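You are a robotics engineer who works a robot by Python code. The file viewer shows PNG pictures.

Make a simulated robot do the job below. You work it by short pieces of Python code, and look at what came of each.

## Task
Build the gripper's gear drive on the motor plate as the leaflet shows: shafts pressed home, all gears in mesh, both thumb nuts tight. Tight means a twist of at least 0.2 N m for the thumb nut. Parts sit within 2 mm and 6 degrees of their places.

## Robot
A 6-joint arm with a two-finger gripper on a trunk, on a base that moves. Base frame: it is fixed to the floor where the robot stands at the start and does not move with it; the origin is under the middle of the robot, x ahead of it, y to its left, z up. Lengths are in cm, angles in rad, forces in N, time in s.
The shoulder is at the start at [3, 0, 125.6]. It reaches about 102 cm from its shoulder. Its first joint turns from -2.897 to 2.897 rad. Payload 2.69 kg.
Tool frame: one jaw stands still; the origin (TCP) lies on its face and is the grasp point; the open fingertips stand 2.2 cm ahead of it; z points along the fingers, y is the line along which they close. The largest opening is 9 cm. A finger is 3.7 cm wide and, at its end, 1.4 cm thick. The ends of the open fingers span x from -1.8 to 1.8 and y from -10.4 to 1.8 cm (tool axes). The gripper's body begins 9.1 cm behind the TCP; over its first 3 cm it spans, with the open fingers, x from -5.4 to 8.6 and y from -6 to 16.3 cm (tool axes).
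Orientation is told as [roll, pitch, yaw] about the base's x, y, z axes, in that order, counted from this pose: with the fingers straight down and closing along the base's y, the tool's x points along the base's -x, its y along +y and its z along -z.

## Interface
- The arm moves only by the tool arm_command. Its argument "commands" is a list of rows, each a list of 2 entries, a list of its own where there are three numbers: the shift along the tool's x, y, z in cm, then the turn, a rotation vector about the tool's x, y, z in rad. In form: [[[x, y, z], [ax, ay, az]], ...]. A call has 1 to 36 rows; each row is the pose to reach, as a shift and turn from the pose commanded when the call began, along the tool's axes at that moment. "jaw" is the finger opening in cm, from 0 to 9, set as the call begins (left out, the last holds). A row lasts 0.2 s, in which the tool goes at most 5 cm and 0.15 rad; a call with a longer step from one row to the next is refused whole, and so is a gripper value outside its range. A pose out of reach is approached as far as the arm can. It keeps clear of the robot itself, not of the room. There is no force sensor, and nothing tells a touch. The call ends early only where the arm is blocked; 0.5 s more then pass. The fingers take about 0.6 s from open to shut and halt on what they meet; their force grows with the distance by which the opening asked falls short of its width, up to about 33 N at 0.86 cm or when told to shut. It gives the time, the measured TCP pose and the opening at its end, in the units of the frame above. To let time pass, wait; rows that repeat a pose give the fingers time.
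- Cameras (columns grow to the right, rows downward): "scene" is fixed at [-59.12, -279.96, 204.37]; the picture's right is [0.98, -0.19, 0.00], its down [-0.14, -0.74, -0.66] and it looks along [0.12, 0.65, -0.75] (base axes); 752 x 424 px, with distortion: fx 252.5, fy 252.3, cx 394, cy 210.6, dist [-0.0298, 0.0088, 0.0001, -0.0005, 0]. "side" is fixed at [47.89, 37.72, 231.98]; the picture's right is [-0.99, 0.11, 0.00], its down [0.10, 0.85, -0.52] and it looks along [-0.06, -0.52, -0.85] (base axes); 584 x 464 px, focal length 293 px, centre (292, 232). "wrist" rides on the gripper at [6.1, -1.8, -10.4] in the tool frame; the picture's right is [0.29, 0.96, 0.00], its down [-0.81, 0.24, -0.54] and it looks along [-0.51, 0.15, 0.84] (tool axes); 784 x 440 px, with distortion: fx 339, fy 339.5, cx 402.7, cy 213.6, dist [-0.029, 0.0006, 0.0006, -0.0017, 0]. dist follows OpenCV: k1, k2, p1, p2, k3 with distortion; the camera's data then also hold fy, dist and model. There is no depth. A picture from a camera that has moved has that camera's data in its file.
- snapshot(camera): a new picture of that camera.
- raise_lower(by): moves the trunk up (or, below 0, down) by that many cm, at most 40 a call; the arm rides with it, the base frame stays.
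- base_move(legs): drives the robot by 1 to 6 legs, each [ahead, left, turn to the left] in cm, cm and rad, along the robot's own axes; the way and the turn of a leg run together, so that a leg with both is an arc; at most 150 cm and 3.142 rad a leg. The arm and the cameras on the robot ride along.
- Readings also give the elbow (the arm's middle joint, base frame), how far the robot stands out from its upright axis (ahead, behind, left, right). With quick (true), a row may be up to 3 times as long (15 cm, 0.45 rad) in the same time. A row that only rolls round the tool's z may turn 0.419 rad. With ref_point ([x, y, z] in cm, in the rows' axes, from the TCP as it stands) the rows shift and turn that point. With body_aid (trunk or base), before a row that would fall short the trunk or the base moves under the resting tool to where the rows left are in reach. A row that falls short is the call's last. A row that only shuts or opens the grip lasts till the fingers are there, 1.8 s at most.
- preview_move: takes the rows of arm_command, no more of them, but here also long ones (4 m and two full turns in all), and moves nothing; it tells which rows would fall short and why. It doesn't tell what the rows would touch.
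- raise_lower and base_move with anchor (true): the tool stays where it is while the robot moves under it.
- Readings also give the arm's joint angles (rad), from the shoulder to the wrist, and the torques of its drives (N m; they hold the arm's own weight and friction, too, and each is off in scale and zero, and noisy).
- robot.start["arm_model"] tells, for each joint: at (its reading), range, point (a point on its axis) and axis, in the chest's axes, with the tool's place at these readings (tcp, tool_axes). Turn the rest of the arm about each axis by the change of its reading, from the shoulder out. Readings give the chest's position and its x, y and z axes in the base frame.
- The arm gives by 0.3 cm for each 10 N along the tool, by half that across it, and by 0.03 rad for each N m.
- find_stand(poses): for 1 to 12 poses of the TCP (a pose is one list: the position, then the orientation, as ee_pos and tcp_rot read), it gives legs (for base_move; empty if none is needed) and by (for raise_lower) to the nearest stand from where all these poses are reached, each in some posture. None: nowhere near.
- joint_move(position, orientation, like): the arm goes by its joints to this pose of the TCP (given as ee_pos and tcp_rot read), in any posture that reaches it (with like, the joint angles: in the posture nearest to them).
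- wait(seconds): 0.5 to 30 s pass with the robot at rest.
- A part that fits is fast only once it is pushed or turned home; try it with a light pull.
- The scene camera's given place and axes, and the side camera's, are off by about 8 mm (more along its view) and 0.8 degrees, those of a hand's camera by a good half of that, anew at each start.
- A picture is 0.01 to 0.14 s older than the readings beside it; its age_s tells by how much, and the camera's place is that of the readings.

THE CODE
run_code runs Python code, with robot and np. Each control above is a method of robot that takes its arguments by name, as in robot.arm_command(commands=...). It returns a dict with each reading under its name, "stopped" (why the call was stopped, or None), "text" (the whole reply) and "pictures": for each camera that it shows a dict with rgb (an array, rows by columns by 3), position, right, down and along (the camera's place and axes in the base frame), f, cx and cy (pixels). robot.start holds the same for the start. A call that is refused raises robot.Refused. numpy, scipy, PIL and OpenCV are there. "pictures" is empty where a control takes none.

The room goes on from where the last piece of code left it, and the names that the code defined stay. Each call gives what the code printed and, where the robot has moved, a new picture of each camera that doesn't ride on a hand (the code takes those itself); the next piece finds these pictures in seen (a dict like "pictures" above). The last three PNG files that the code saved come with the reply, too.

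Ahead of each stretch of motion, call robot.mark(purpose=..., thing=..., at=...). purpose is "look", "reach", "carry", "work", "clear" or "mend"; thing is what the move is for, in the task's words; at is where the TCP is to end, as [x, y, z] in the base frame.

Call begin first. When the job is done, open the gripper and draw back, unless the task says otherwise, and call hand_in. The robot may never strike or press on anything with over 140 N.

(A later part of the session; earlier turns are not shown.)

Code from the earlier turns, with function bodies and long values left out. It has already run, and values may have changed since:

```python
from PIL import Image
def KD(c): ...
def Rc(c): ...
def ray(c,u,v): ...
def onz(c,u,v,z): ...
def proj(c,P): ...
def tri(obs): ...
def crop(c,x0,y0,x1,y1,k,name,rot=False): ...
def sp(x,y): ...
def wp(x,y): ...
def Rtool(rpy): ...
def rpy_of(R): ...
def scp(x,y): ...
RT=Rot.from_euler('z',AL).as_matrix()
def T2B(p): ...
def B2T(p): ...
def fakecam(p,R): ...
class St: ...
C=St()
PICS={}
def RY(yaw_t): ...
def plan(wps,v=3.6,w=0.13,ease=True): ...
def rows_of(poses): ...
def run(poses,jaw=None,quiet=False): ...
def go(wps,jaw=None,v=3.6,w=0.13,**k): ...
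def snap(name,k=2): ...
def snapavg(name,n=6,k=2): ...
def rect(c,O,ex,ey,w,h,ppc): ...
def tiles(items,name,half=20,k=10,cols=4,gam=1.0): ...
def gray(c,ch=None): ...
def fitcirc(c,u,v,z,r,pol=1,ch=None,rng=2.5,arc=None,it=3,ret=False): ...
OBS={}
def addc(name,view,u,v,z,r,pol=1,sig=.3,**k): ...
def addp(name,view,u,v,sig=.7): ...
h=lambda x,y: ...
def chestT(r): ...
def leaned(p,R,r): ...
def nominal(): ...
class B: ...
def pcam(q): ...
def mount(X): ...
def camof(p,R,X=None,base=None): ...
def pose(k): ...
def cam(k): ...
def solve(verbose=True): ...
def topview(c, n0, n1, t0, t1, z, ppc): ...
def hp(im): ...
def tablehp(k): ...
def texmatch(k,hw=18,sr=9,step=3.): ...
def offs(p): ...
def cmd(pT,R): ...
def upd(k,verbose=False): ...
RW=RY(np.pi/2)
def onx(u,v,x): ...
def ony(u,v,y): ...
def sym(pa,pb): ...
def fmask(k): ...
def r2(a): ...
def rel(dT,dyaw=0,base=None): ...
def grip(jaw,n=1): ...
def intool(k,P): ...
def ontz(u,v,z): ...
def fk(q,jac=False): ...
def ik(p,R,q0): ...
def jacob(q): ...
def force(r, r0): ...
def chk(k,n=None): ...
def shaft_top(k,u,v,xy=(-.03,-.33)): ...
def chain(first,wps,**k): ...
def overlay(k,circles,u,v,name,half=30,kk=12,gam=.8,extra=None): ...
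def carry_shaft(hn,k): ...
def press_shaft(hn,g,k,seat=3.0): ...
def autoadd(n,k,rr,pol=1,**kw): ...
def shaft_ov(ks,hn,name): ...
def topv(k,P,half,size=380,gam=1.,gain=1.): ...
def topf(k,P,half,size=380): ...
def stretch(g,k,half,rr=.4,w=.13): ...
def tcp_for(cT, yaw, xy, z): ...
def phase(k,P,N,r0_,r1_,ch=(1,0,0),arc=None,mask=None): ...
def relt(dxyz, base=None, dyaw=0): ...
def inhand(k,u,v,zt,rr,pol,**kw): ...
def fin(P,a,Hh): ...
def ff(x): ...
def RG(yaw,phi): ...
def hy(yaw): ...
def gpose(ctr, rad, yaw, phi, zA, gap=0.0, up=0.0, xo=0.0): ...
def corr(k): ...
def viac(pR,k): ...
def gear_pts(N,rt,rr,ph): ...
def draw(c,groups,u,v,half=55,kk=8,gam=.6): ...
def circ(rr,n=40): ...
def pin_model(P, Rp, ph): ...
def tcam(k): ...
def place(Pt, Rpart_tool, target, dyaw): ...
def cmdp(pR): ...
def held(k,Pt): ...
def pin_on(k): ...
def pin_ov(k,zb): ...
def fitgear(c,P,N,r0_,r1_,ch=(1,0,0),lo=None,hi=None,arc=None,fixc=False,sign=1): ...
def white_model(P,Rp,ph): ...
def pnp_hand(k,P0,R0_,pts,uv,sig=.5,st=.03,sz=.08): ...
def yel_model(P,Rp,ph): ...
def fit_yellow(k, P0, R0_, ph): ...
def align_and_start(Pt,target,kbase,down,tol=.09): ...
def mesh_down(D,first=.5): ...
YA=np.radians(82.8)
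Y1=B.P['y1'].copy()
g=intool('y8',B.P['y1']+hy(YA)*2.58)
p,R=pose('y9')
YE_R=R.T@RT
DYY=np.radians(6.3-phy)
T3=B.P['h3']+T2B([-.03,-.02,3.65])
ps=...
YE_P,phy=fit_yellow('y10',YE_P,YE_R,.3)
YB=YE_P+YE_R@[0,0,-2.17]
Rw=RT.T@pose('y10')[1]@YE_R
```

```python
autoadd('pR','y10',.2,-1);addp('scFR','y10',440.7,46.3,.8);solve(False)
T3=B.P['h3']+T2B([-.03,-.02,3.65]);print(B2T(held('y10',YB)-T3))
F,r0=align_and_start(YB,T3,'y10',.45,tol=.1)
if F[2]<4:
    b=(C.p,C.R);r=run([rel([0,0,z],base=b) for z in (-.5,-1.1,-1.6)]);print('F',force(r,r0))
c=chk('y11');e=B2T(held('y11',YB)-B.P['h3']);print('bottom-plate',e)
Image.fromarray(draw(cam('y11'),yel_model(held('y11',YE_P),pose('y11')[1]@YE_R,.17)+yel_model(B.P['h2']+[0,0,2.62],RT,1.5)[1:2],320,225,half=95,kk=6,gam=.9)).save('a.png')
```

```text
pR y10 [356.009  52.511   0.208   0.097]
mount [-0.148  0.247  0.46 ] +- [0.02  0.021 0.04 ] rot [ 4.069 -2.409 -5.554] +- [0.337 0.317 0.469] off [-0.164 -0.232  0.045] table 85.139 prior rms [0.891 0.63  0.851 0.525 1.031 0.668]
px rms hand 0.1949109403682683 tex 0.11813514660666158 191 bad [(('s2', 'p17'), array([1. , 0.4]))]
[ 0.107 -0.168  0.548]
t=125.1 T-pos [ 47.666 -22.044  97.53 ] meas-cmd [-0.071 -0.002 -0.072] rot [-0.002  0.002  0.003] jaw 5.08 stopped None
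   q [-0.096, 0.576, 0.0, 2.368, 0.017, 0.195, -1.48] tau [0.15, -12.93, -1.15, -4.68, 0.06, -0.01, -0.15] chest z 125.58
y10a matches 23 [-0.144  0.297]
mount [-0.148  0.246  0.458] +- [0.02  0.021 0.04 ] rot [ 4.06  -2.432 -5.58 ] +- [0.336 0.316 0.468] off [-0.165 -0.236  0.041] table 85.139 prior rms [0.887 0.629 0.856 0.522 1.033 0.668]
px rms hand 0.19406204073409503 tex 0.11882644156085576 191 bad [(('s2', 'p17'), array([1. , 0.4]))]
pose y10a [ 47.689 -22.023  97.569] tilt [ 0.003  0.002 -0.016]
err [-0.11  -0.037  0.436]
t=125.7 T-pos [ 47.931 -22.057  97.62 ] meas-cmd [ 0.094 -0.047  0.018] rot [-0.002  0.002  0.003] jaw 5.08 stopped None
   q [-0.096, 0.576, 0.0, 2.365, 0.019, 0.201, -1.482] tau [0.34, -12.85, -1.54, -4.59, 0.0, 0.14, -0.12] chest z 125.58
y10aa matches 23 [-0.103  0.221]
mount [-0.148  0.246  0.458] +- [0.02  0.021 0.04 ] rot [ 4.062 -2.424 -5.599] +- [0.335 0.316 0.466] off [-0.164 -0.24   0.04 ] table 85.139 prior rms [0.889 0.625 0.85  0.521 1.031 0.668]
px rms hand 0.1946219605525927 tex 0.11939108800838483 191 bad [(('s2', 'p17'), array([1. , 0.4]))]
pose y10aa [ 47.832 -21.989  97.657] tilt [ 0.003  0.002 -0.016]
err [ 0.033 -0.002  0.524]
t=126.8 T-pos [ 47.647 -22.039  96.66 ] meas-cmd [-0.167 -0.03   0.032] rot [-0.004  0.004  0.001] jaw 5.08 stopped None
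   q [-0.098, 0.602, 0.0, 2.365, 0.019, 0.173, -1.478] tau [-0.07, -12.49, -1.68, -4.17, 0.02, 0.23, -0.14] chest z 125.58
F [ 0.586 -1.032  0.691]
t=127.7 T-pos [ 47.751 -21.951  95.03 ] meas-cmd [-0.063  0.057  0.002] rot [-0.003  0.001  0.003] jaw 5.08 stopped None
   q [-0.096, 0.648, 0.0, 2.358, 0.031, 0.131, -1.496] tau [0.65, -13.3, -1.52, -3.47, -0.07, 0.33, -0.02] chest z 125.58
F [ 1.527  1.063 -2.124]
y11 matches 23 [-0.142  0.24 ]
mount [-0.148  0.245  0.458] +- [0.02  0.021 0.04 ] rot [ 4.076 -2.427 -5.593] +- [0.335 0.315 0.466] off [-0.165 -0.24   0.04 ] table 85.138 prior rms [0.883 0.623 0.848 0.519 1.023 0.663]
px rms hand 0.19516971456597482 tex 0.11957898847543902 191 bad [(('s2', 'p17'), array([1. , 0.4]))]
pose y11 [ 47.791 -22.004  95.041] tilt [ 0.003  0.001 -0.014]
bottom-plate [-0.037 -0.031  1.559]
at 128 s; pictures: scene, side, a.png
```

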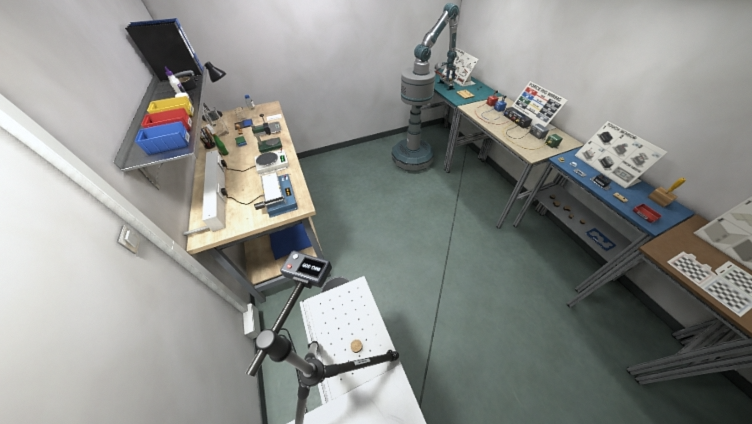

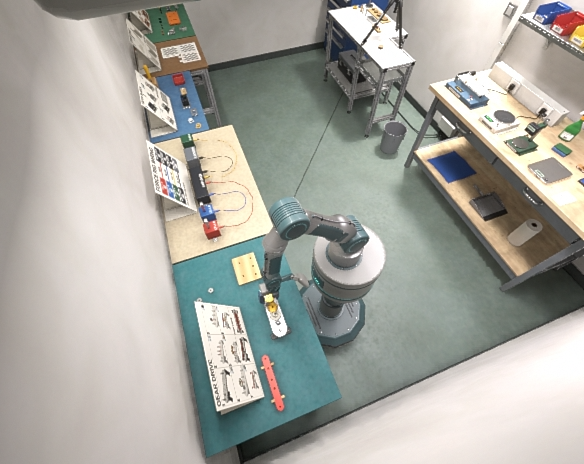

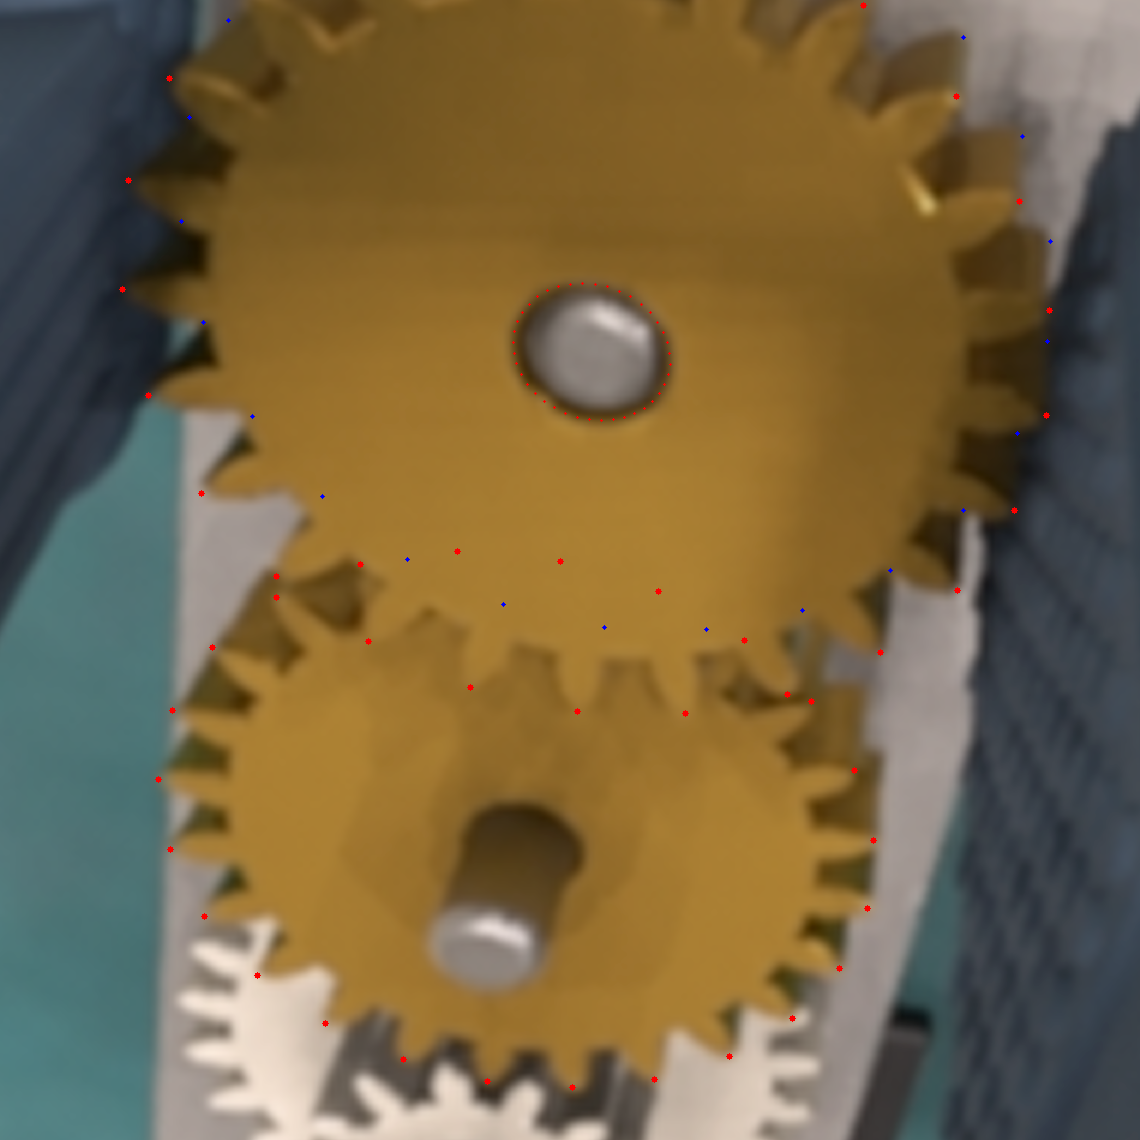

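```python
robot.mark(purpose="work",thing="yellow gear (into mesh)",at=(C.p+[0,0,-1.1]).tolist())
mesh_down(1.1)
c=chk('y12');print('bottom-plate',B2T(held('y12',YB)-B.P['h3']),'give',pose('y12')[0][2]-C.p[2])
Image.fromarray(draw(cam('y12'),yel_model(held('y12',YE_P),pose('y12')[1]@YE_R,.17)[:1],320,245,half=95,kk=6,gam=.9)).save('a.png')
```

```text
t=128.4 T-pos [ 47.768 -21.966  94.6  ] meas-cmd [-0.046  0.043  0.072] rot [-0.002  0.004 -0.   ] jaw 5.08 stopped None
   q [-0.098, 0.661, 0.0, 2.354, 0.026, 0.124, -1.487] tau [-1.35, -12.86, -1.67, -3.8, -0.04, 0.17, -0.11] chest z 125.58
F [-0.315 -5.383  1.897]
t=129.3 T-pos [ 47.838 -21.973  93.88 ] meas-cmd [0.024 0.036 0.102] rot [-0.005 -0.004  0.003] jaw 5.08 stopped None
   q [-0.098, 0.679, 0.0, 2.354, 0.03, 0.101, -1.491] tau [-0.73, -11.5, -1.28, -2.28, -0.01, 0.92, -0.1] chest z 125.58
F [ 2.221 -3.56   3.068]
y12 matches 19 [-0.102  0.102]
mount [-0.147  0.246  0.458] +- [0.02  0.021 0.04 ] rot [ 4.082 -2.409 -5.631] +- [0.334 0.314 0.465] off [-0.164 -0.24   0.039] table 85.138 prior rms [0.882 0.623 0.843 0.517 1.016 0.659]
px rms hand 0.1955530894094531 tex 0.11933731110706702 191 bad [(('s2', 'p17'), array([1. , 0.4]))]
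pose y12 [ 47.772 -21.962  93.963] tilt [ 0.002 -0.004 -0.015]
bottom-plate [-0.047  0.008  0.49 ] give 0.18505357012396928
at 129 s; pictures: scene, side, a.png
```

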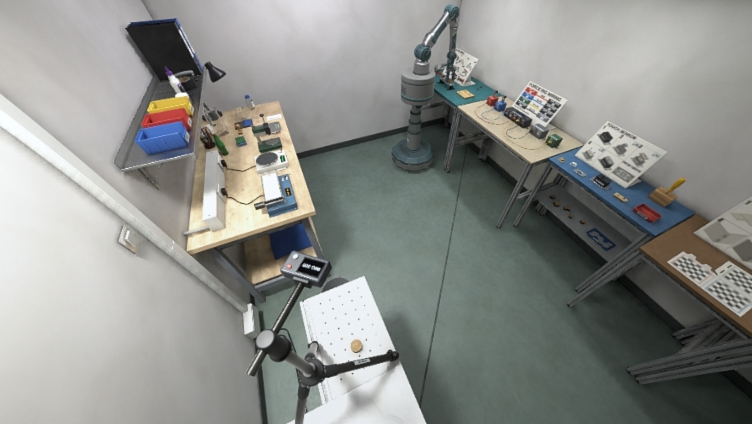

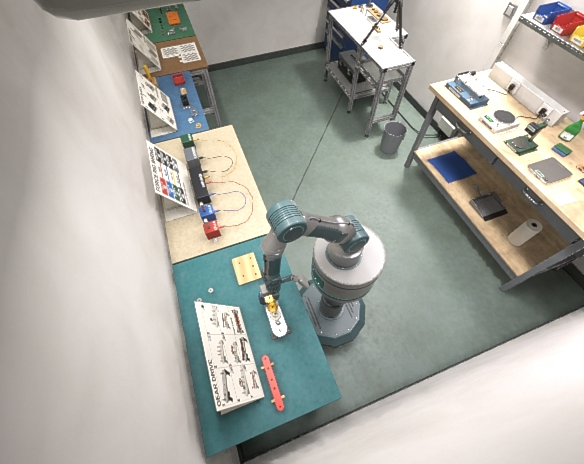

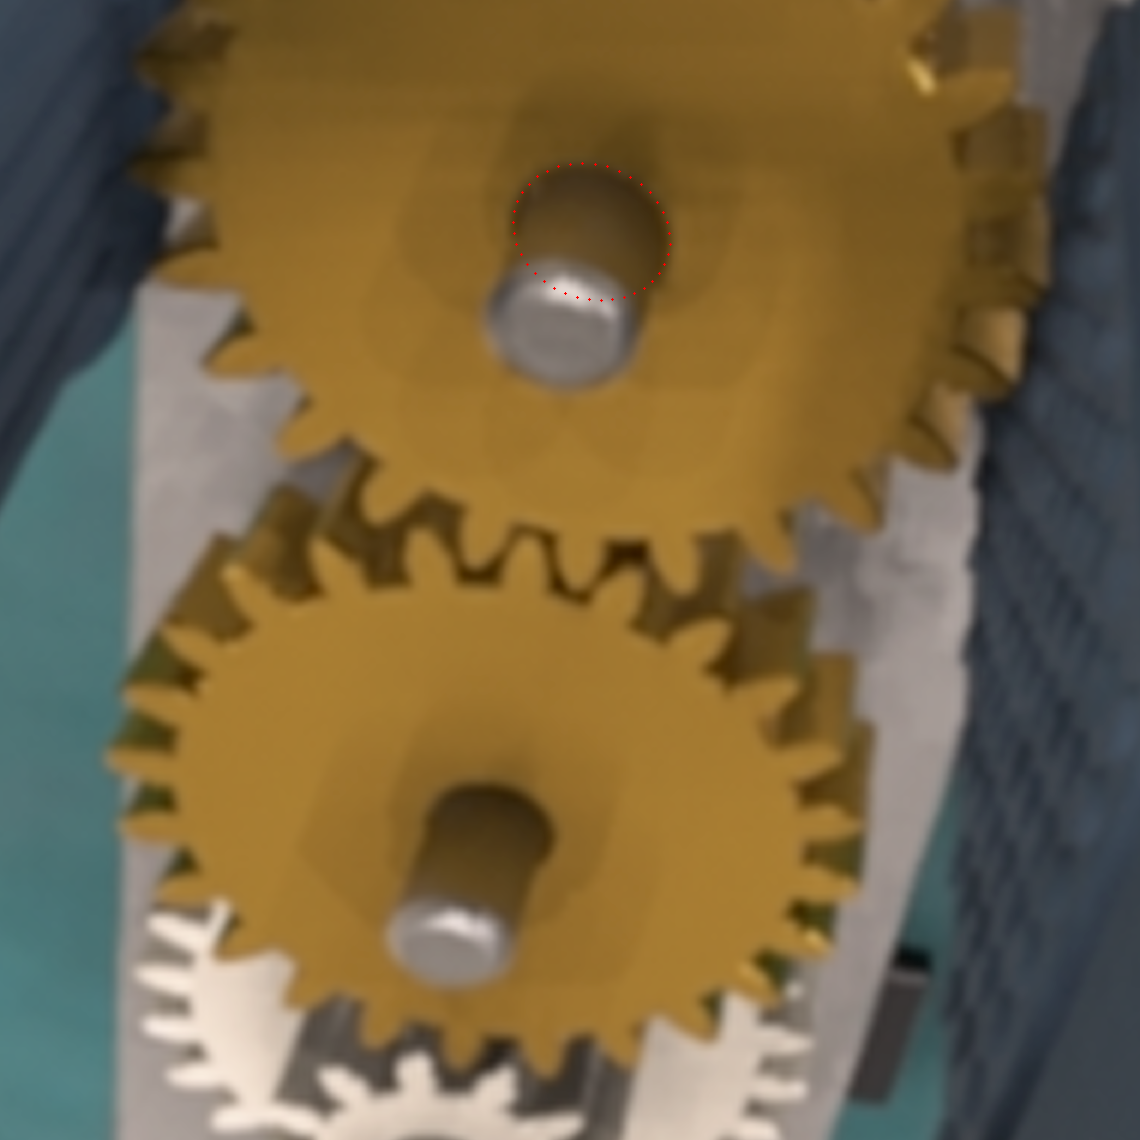

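```python
import inspect
print(C.p,C.R)
print({k:np.round(B2T(v),2).tolist() for k,v in B.P.items() if not k.startswith('T')})
```

```text
[51.685 -9.961 93.778] [[ 0.221 -0.975 -0.   ]
 [-0.975 -0.221  0.006]
 [-0.006 -0.001 -1.   ]]
{'h3': [50.39, -21.99, 91.09], 'h2': [50.37, -17.15, 91.09], 'h1': [50.36, -13.49, 91.09], 'b1': [60.78, 2.23, 87.02], 'b2': [60.72, 6.61, 87.03], 'b3': [60.63, 11.3, 87.13], 'b4': [60.57, 14.95, 87.14], 'y2': [59.43, -40.55, 88.83], 'n1': [77.43, -38.99, 86.52], 's2': [52.91, -44.61, 90.25], 'scFR': [46.57, -26.51, 85.85], 'scBR': [54.21, -26.47, 85.9], 'fFR': [45.46, -27.86, 85.29], 'fBR': [55.36, -27.79, 85.29], 'fBR2': [55.34, -25.1, 85.6], 'fFR2': [45.45, -25.15, 85.61], 'lBR': [65.87, -25.48, 85.74], 'lBL': [65.8, 16.89, 85.54], 's3': [52.92, -39.6, 90.27], 'c3': [52.91, -39.56, 86.87], 'c2': [52.94, -44.6, 87.07], 'b5': [60.47, 22.17, 87.21], 'pR': [50.39, -26.38, 95.73], 'pL': [50.35, -6.18, 95.73], 'mt': [50.35, -9.66, 93.48], 'y1': [59.48, -48.57, 88.83], 's1': [52.93, -49.61, 90.22], 'c1': [52.97, -49.62, 87.19], 'pin_old': [67.42, -36.45, 87.24], 'scBL': [54.15, -6.03, 85.9], 'wh': [73.05, -54.12, 87.42], 'whw': [73.04, -54.12, 86.12]}
at 129 s; pictures: none, as the robot has not moved
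```

```python
print([ (k, np.round(proj(cam(k),B.P['b3'])[0]).tolist(), np.round(np.linalg.norm(cam(k)['position']-B.P['b3']),1)) for k in PICS if k in B.V and 0<proj(cam(k),B.P['b3'])[0][0]<784 and 0<proj(cam(k),B.P['b3'])[0][1]<440])
for n in ['b1','b2','b3','b4','b5']: print(n,{k:np.round(v,1).tolist() for k,v in OBS[n].items()})
s=robot.snapshot(camera='side')['pictures']['side']
Image.fromarray(s['rgb']).resize((584*3,464*3),Image.BICUBIC).save('side.png')
Image.fromarray(PICS['y12']['rgb']).resize((784*2,440*2),Image.BICUBIC).save('a.png')
```

```text
[('p1', [477.0, 391.0], np.float64(80.0)), ('p2', [366.0, 272.0], np.float64(55.5)), ('p3', [239.0, 353.0], np.float64(53.2)), ('p4', [241.0, 429.0], np.float64(63.9)), ('w0', [743.0, 300.0], np.float64(93.4)), ('p8', [216.0, 348.0], np.float64(37.9)), ('p9', [211.0, 353.0], np.float64(37.2)), ('p10', [205.0, 364.0], np.float64(36.9)), ('p11', [202.0, 370.0], np.float64(36.6)), ('p12', [200.0, 374.0], np.float64(36.3)), ('p13', [201.0, 372.0], np.float64(36.4)), ('p14', [197.0, 379.0], np.float64(36.1)), ('p15', [197.0, 380.0], np.float64(36.1)), ('p16', [238.0, 410.0], np.float64(53.9)), ('p19', [211.0, 376.0], np.float64(40.4)), ('p20', [203.0, 393.0], np.float64(39.6)), ('p21', [201.0, 397.0], np.float64(39.4)), ('p22', [201.0, 397.0], np.float64(39.4)), ('p25', [212.0, 403.0], np.float64(44.4)), ('p26', [204.0, 421.0], np.float64(43.9)), ('p27', [203.0, 421.0], np.float64(43.8)), ('q8', [179.0, 304.0], np.float64(34.0)), ('q9', [160.0, 345.0], np.float64(33.7)), ('q10', [161.0, 347.0], np.float64(33.4)), ('q11', [158.0, 352.0], np.float64(33.2)), ('q12', [153.0, 370.0], np.float64(32.3)), ('q13', [153.0, 370.0], np.float64(32.3)), ('q14', [154.0, 368.0], np.float64(32.4)), ('q15', [239.0, 374.0], np.float64(44.7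)), ('w5', [194.0, 347.0], np.float64(38.1)), ('w6', [183.0, 374.0], np.float64(36.7)), ('w7', [180.0, 383.0], np.float64(36.3)), ('w8', [187.0, 347.0], np.float64(38.1)), ('y4', [146.0, 337.0], np.float64(41.1)), ('y4a', [145.0, 338.0], np.float64(41.5)), ('y4aa', [145.0, 336.0], np.float64(41.4)), ('y5', [129.0, 359.0], np.float64(40.3)), ('y6', [120.0, 371.0], np.float64(39.8)), ('y7', [149.0, 326.0], np.float64(42.1)), ('y10', [204.0, 386.0], np.float64(45.9)), ('y10a', [201.0, 386.0], np.float64(45.8)), ('y10aa', [203.0, 385.0], np.float64(45.7)), ('y11', [190.0, 409.0], np.float64(44.6)), ('y12', [185.0, 420.0], np.float64(44.2))]
b1 {'p2': [365.2, 224.6, 0.6], 'p3': [240.1, 306.6, 0.7]}
b2 {'p2': [365.4, 248.3, 0.6], 'p3': [239.6, 329.9, 0.7]}
b3 {'p2': [365.6, 271.7, 0.6], 'p3': [239.2, 353.0, 0.7]}
b4 {'p2': [365.9, 288.4, 0.6], 'p3': [239.1, 368.4, 0.7], 'p8': [216.3, 370.7, 0.7]}
b5 {'p2': [366.4, 318.3, 0.6], 'p8': [217.6, 408.4, 0.7]}
at 129 s; pictures: side.png, a.png
```

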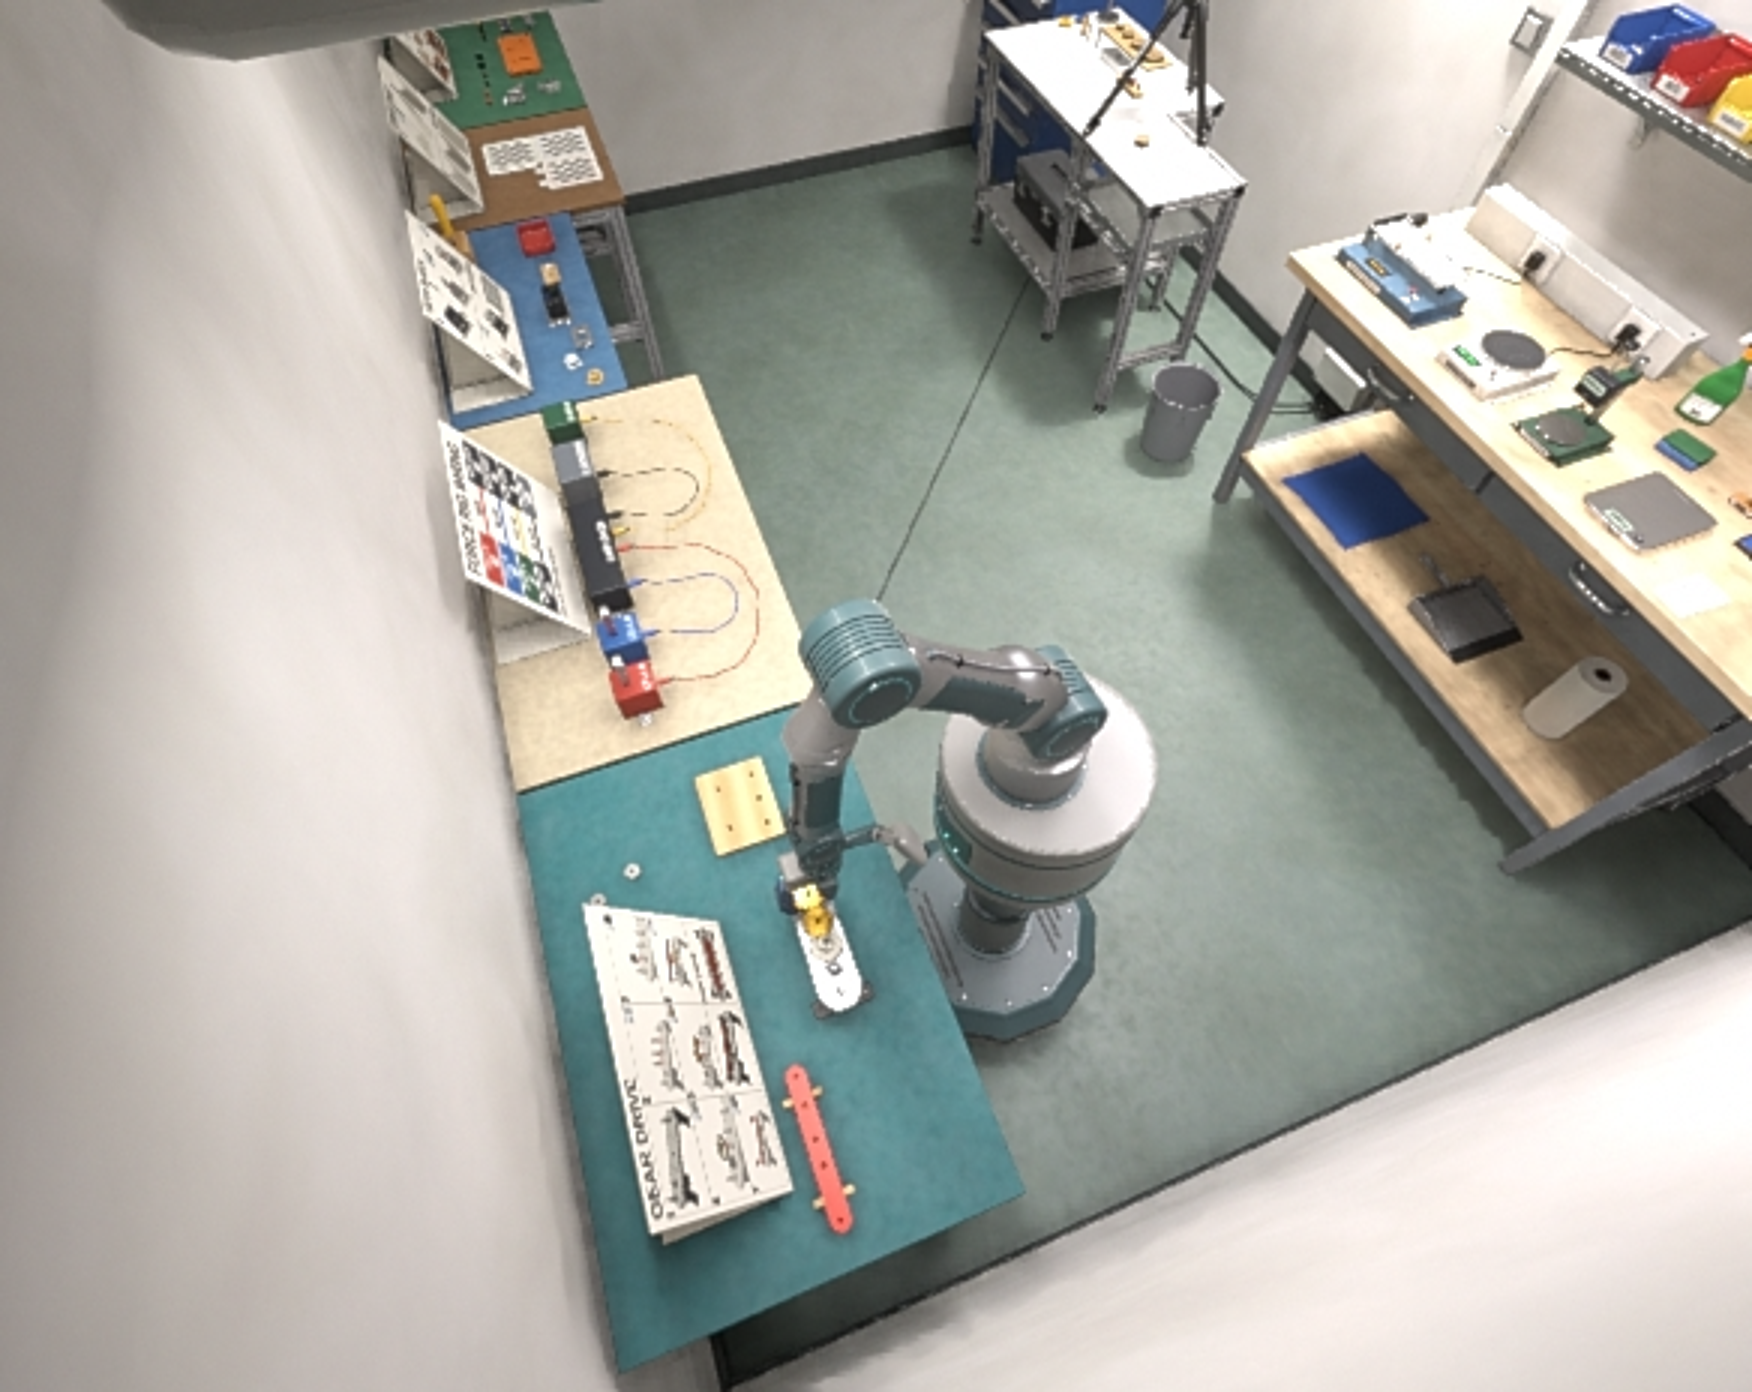

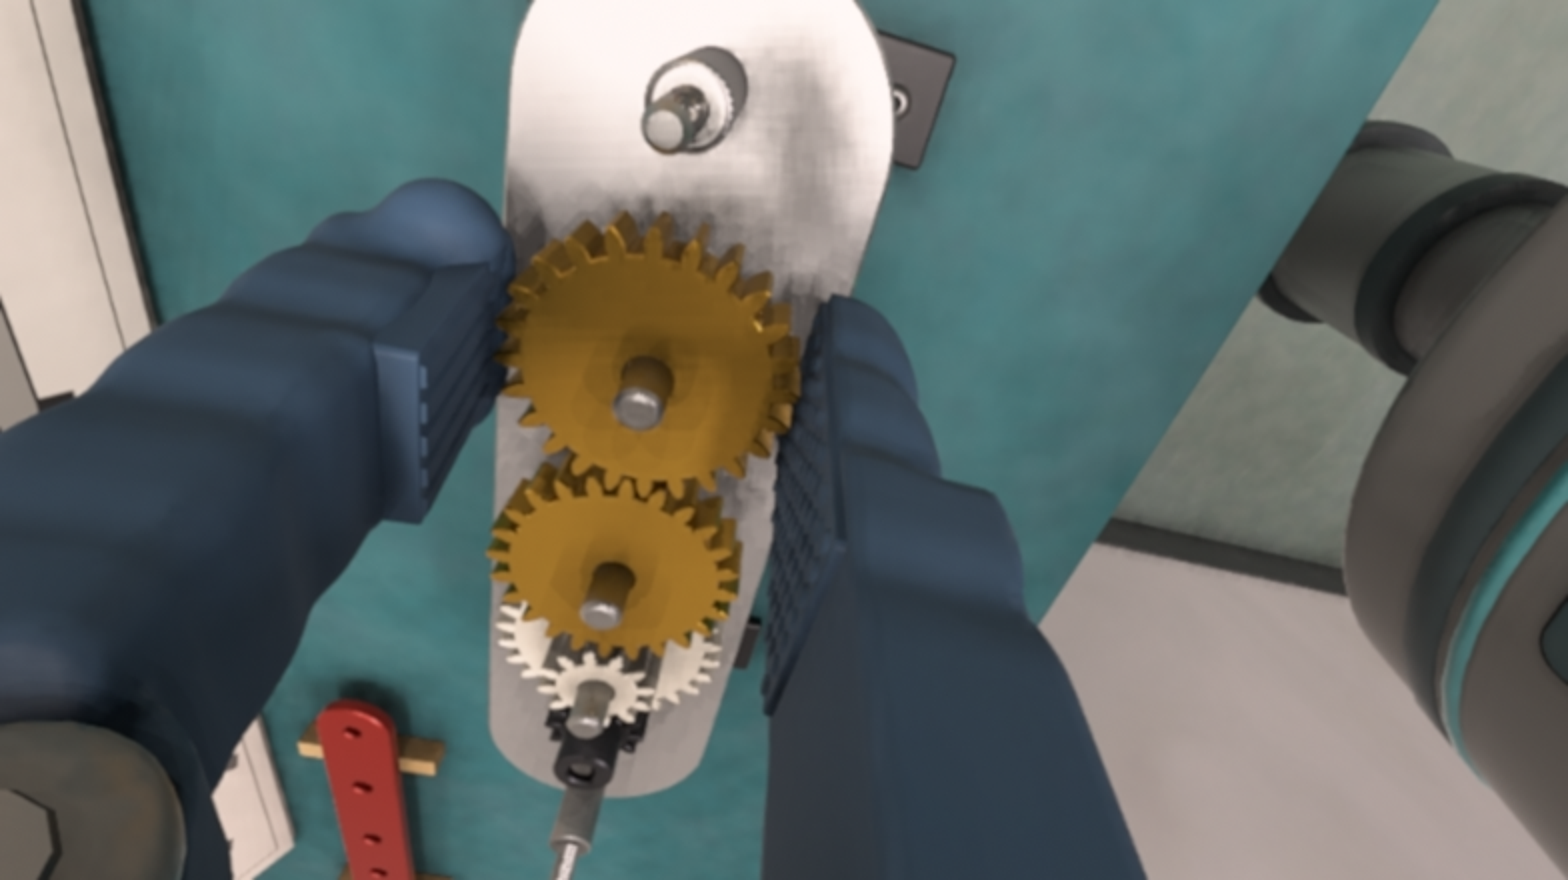

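```python
robot.mark(purpose="clear",thing="yellow gear",at=(C.p+[0,0,5]).tolist())
first=[relt([0,0,0]),relt([0,.15,-.05]),relt([0,.35,-.4]),relt([0,.4,-1.8]),relt([0,.4,-3.6]),relt([0,.4,-5.6])]
r=run(first,jaw=6.3)
c=snapavg('b0',k=2);upd('b0')
print(robot.preview_move(commands=rows_of([cmd([55,-8,102],RW),cmd([58.6,4.5,98],RW),cmd([58.8,15.9,87.5],RW)]))['text'])
```

```text
t=131.2 T-pos [ 47.253 -21.839  99.39 ] meas-cmd [-0.161  0.162  0.012] rot [-0.005 -0.002  0.003] jaw 6.29 stopped None
   q [-0.101, 0.518, 0.0, 2.386, 0.014, 0.229, -1.47] tau [-0.07, -11.37, -1.28, -5.12, -0.08, 0.03, -0.05] chest z 125.58
b0 matches 34 [-0.127  0.074]
mount [-0.147  0.245  0.458] +- [0.02  0.021 0.04 ] rot [ 4.091 -2.388 -5.649] +- [0.333 0.313 0.464] off [-0.165 -0.24   0.039] table 85.138 prior rms [0.881 0.626 0.838 0.513 1.01  0.664]
px rms hand 0.1962728086578372 tex 0.11966876934677373 191 bad [(('s2', 'p17'), array([1. , 0.4]))]
pose b0 [ 47.311 -21.862  99.486] tilt [ 0.003 -0.003 -0.016]
every row is in reach
at 131 s; pictures: scene, side, b0.png
```

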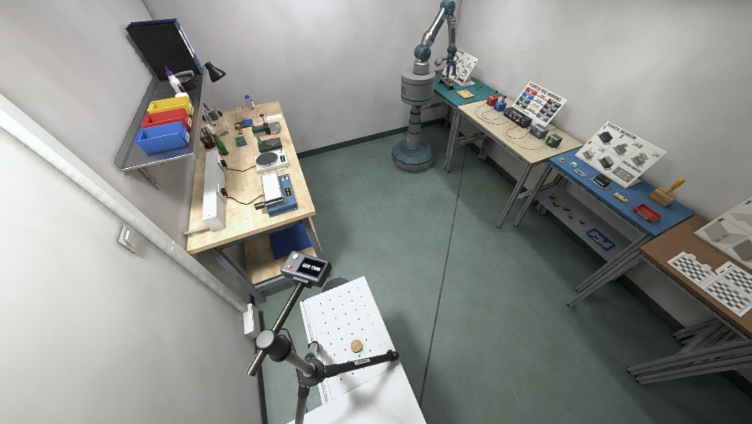

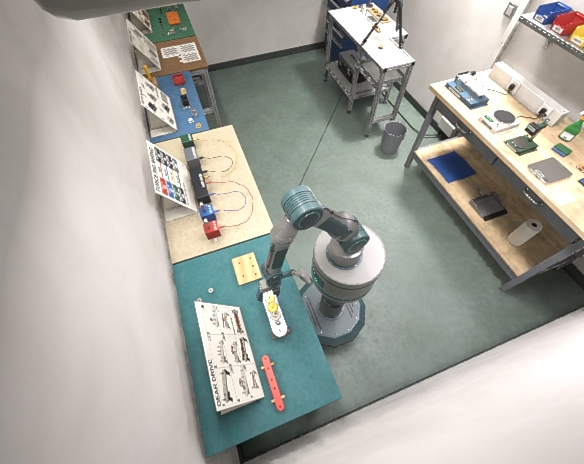

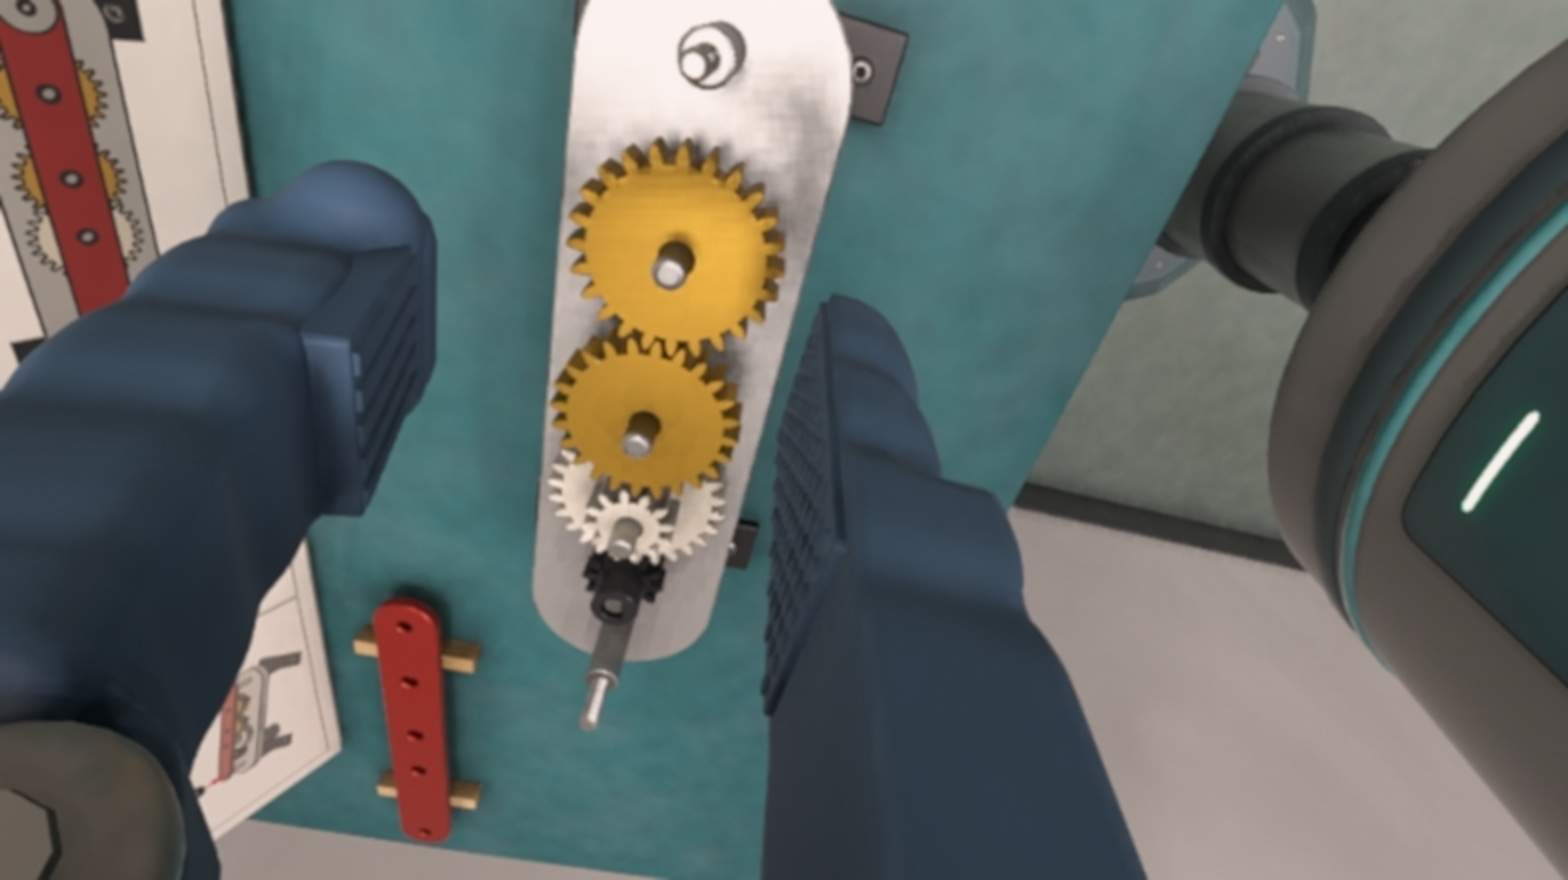

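```python
robot.mark(purpose="reach",thing="red bar",at=T2B([58.9,15.8,87.5]).tolist())
r=go([cmd([50,-15,100.6],RW),cmd([54.6,-2.5,100],RW)],jaw=4.4)
c=snapavg('b1',k=2);upd('b1')
```

```text
t=133.1 T-pos [54.671 -2.676 99.99 ] meas-cmd [ 0.02  -0.067  0.022] rot [-0.006  0.001  0.001] jaw 4.34 stopped None
   q [-0.489, 0.661, 0.0, 1.995, -0.003, 0.483, -1.089] tau [0.59, -15.36, -1.23, -6.45, 0.07, 0.04, -0.09] chest z 125.63
b1 matches 29 [-0.19  0.23]
mount [-0.146  0.242  0.46 ] +- [0.02  0.021 0.04 ] rot [ 4.146 -2.347 -5.528] +- [0.329 0.305 0.454] off [-0.16  -0.246  0.039] table 85.135 prior rms [0.884 0.623 0.836 0.514 1.02  0.666]
px rms hand 0.19622378879796895 tex 0.11964825962490977 199 bad [(('s2', 'p17'), array([1. , 0.4]))]
pose b1 [54.691 -2.568 99.973] tilt [-0.003  0.001  0.004]
at 133 s; pictures: scene, side, b1.png
```

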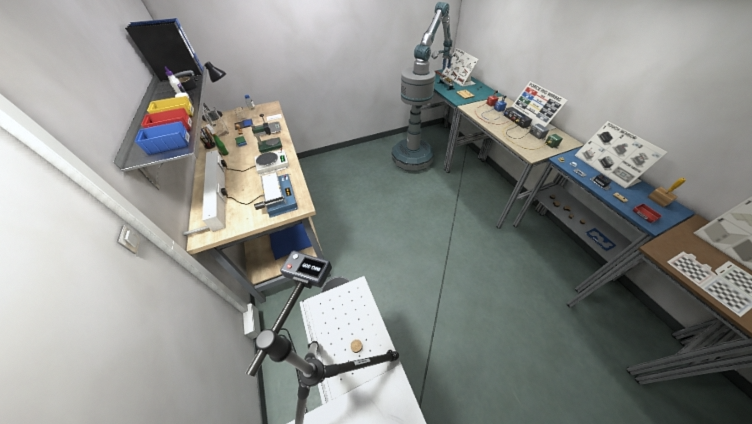

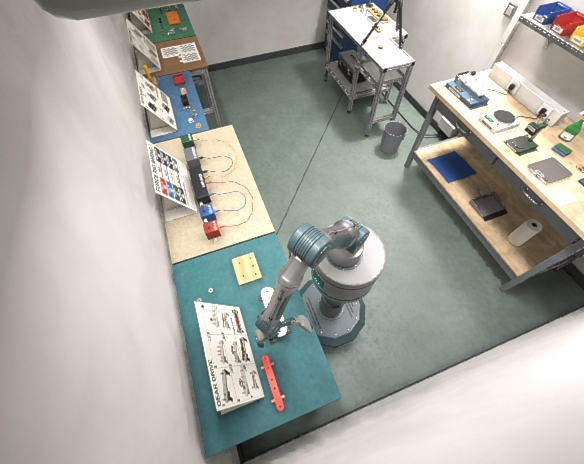

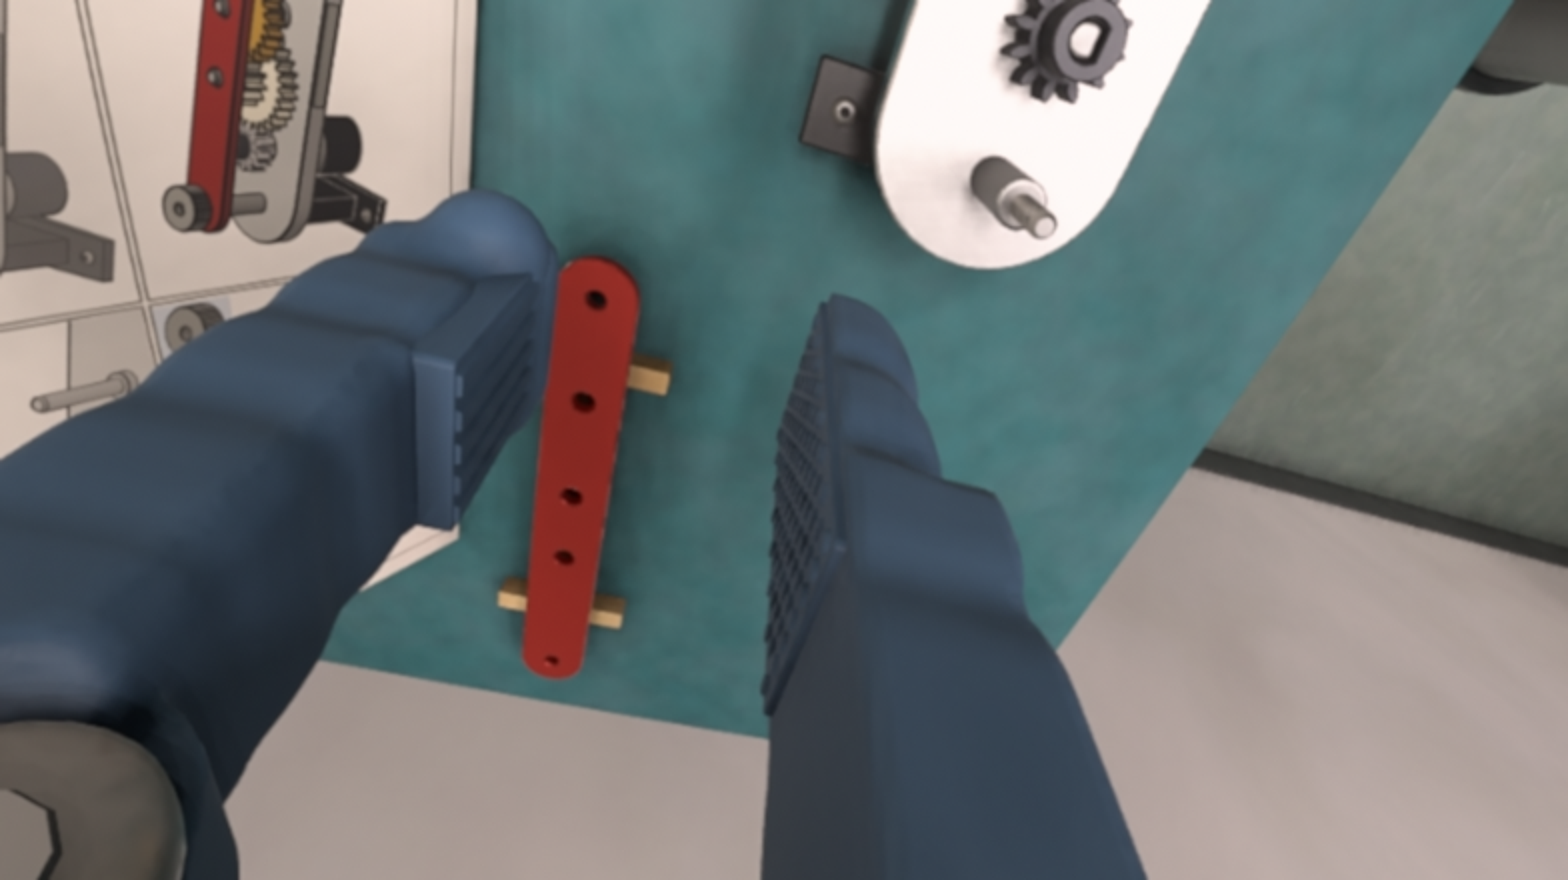

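```python
for n in ['pL','pR','mt']: print(n,{k:np.round(v,1).tolist() for k,v in OBS[n].items()})
it=[]
for k in ['b1','b0']:
    for n in ['b1','b2','b3','b4','b5','pL','mt','pR']:
        u,v=proj(cam(k),B.P[n])[0]
        if 0<u<784 and 0<v<440: it.append((k,u,v))
tiles(it,'a.png',half=20,k=10,cols=5,gam=.7)
```

```text
pL {'p8': [349.4, 322.7, 0.6], 'p3': [324.4, 340.5, 0.7], 'q15': [377.3, 350.3, 0.8]}
pR {'p3': [379.5, 127.7, 0.3], 'p4': [354.6, 330.2, 0.7], 'q15': [497.0, 52.0, 0.3], 'y10': [356.0, 52.5, 0.3]}
mt {'p8': [369.4, 241.3, 1.0], 'p3': [335.6, 295.7, 1.0], 'p4': [324.2, 413.0, 1.0], 'q8': [370.3, 104.6, 0.3]}
at 133 s; pictures: a.png
```

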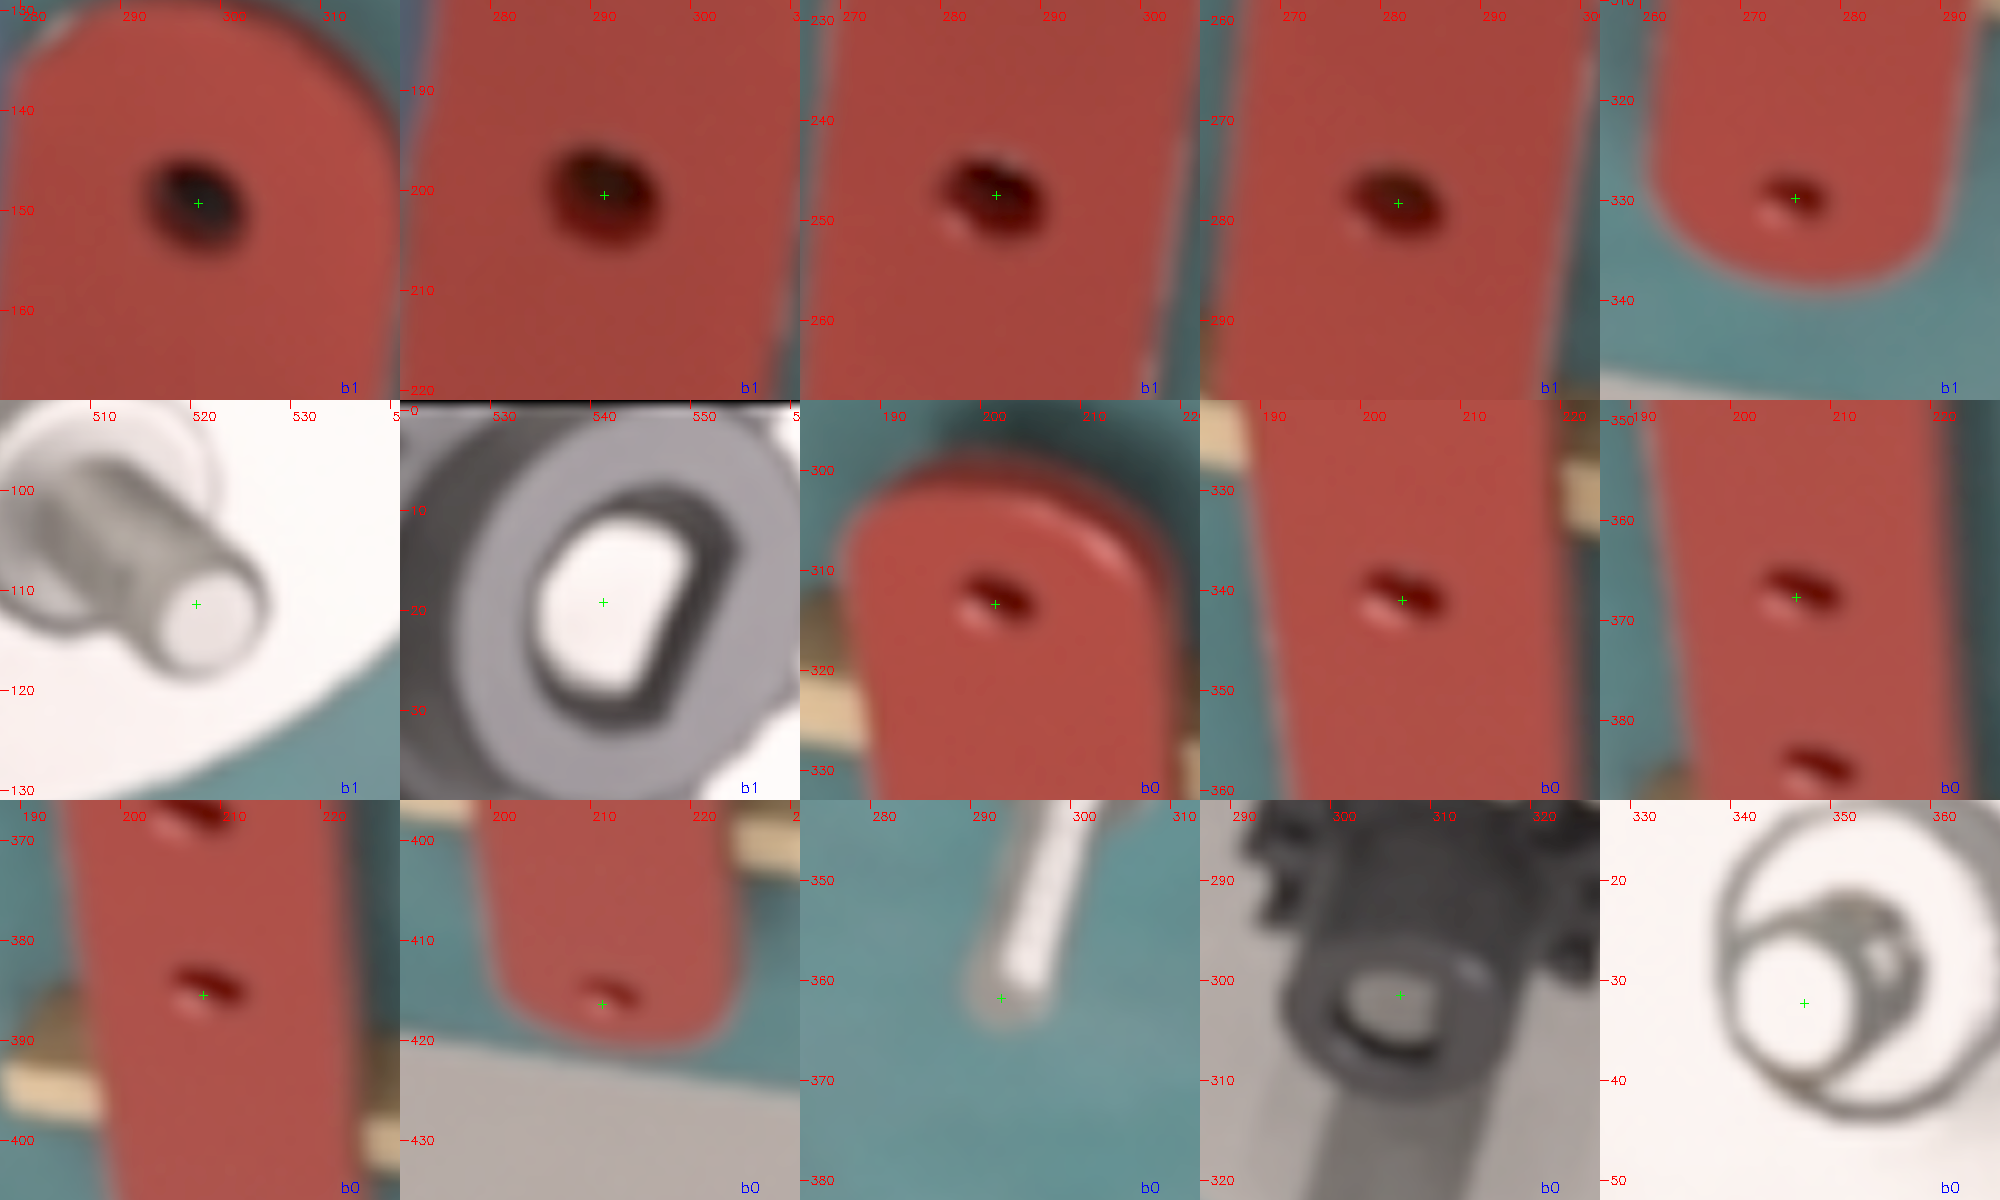

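```python
addc('pL','b1',521.8,112.9,95.75,.25,-1,rng=1.5)
addc('pR','b0',346.6,32.4,95.75,.25,-1,rng=1.5)
for n,rr in [('b1',.4),('b2',.48),('b3',.48),('b4',.48)]:
    u,v=proj(cam('b1'),B.P[n])[0];addc(n,'b1',u,v,87.1,rr,1,sig=.35,ch=[1,0,0],rng=2)
addp('b5','b1',275.2,330.3,.6)
for n,(u,v) in zip(['b1','b2','b3','b4','b5'],[(201.4,313.4),(204.2,338.0),(206.9,367.8),(208.4,385.4),(211.6,416.2)]):
    if n!='b2': addp(n,'b0',u,v,.6)
addp('b2','b0',204.2,341.0-0.0,.6) if False else None
addp('pL','b0',293.6,361.9,.6)
solve(False)
for n in ['pR','h3','h2','h1','mt','pL','b1','b2','b3','b4','b5']: print(n,B2T(B.P[n]))
print({k:np.round(v,1) for k,v in B.err.items() if k[0] in('pL','pR')})
ims=[topv('b1',B.P[n],2.0,400,gam=.7) for n in ['b1','b2','b3','b4','b5']]
Image.fromarray(np.hstack(ims)).save('a.png')
```

```text
pL b1 [521.801 112.988   0.197   0.15 ]
pR b0 [346.454  32.276   0.214   0.095]
b1 b1 [297.55  149.674   0.361   0.101]
b2 b1 [291.324 200.917   0.447   0.099]
b3 b1 [285.473 247.864   0.418   0.196]
b4 b1 [281.705 278.288   0.415   0.102]
mount [-0.146  0.241  0.46 ] +- [0.02  0.021 0.04 ] rot [ 4.15  -2.352 -5.506] +- [0.329 0.305 0.453] off [-0.16  -0.246  0.039] table 85.135 prior rms [0.886 0.626 0.836 0.511 1.024 0.671]
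px rms hand 0.2094581706908401 tex 0.11929886448047 199 bad [(('s2', 'p17'), array([1. , 0.4]))]
pR [ 50.404 -26.383  95.748]
h3 [ 50.39  -21.996  91.094]
h2 [ 50.376 -17.147  91.094]
h1 [ 50.364 -13.488  91.094]
mt [50.353 -9.658 93.482]
pL [50.303 -6.145 95.713]
b1 [60.806  2.279 86.987]
b2 [60.73   6.671 86.978]
b3 [60.642 11.395 87.07 ]
b4 [60.585 14.955 87.127]
b5 [60.503 22.355 87.115]
{('pR', 'p3'): array([0.1, 0.2]), ('pR', 'p4'): array([-0.3,  0.4]), ('pR', 'q15'): array([-0.1,  0.1]), ('pR', 'y10'): array([-0.1, -0.2]), ('pR', 'b0'): array([ 0.2, -0. ]), ('pL', 'p8'): array([0.8, 0.3]), ('pL', 'p3'): array([0.5, 0.7]), ('pL', 'q15'): array([0.4, 0.1]), ('pL', 'b1'): array([-0.3, -0.2]), ('pL', 'b0'): array([0.1, 0.3])}
at 133 s; pictures: a.png
```

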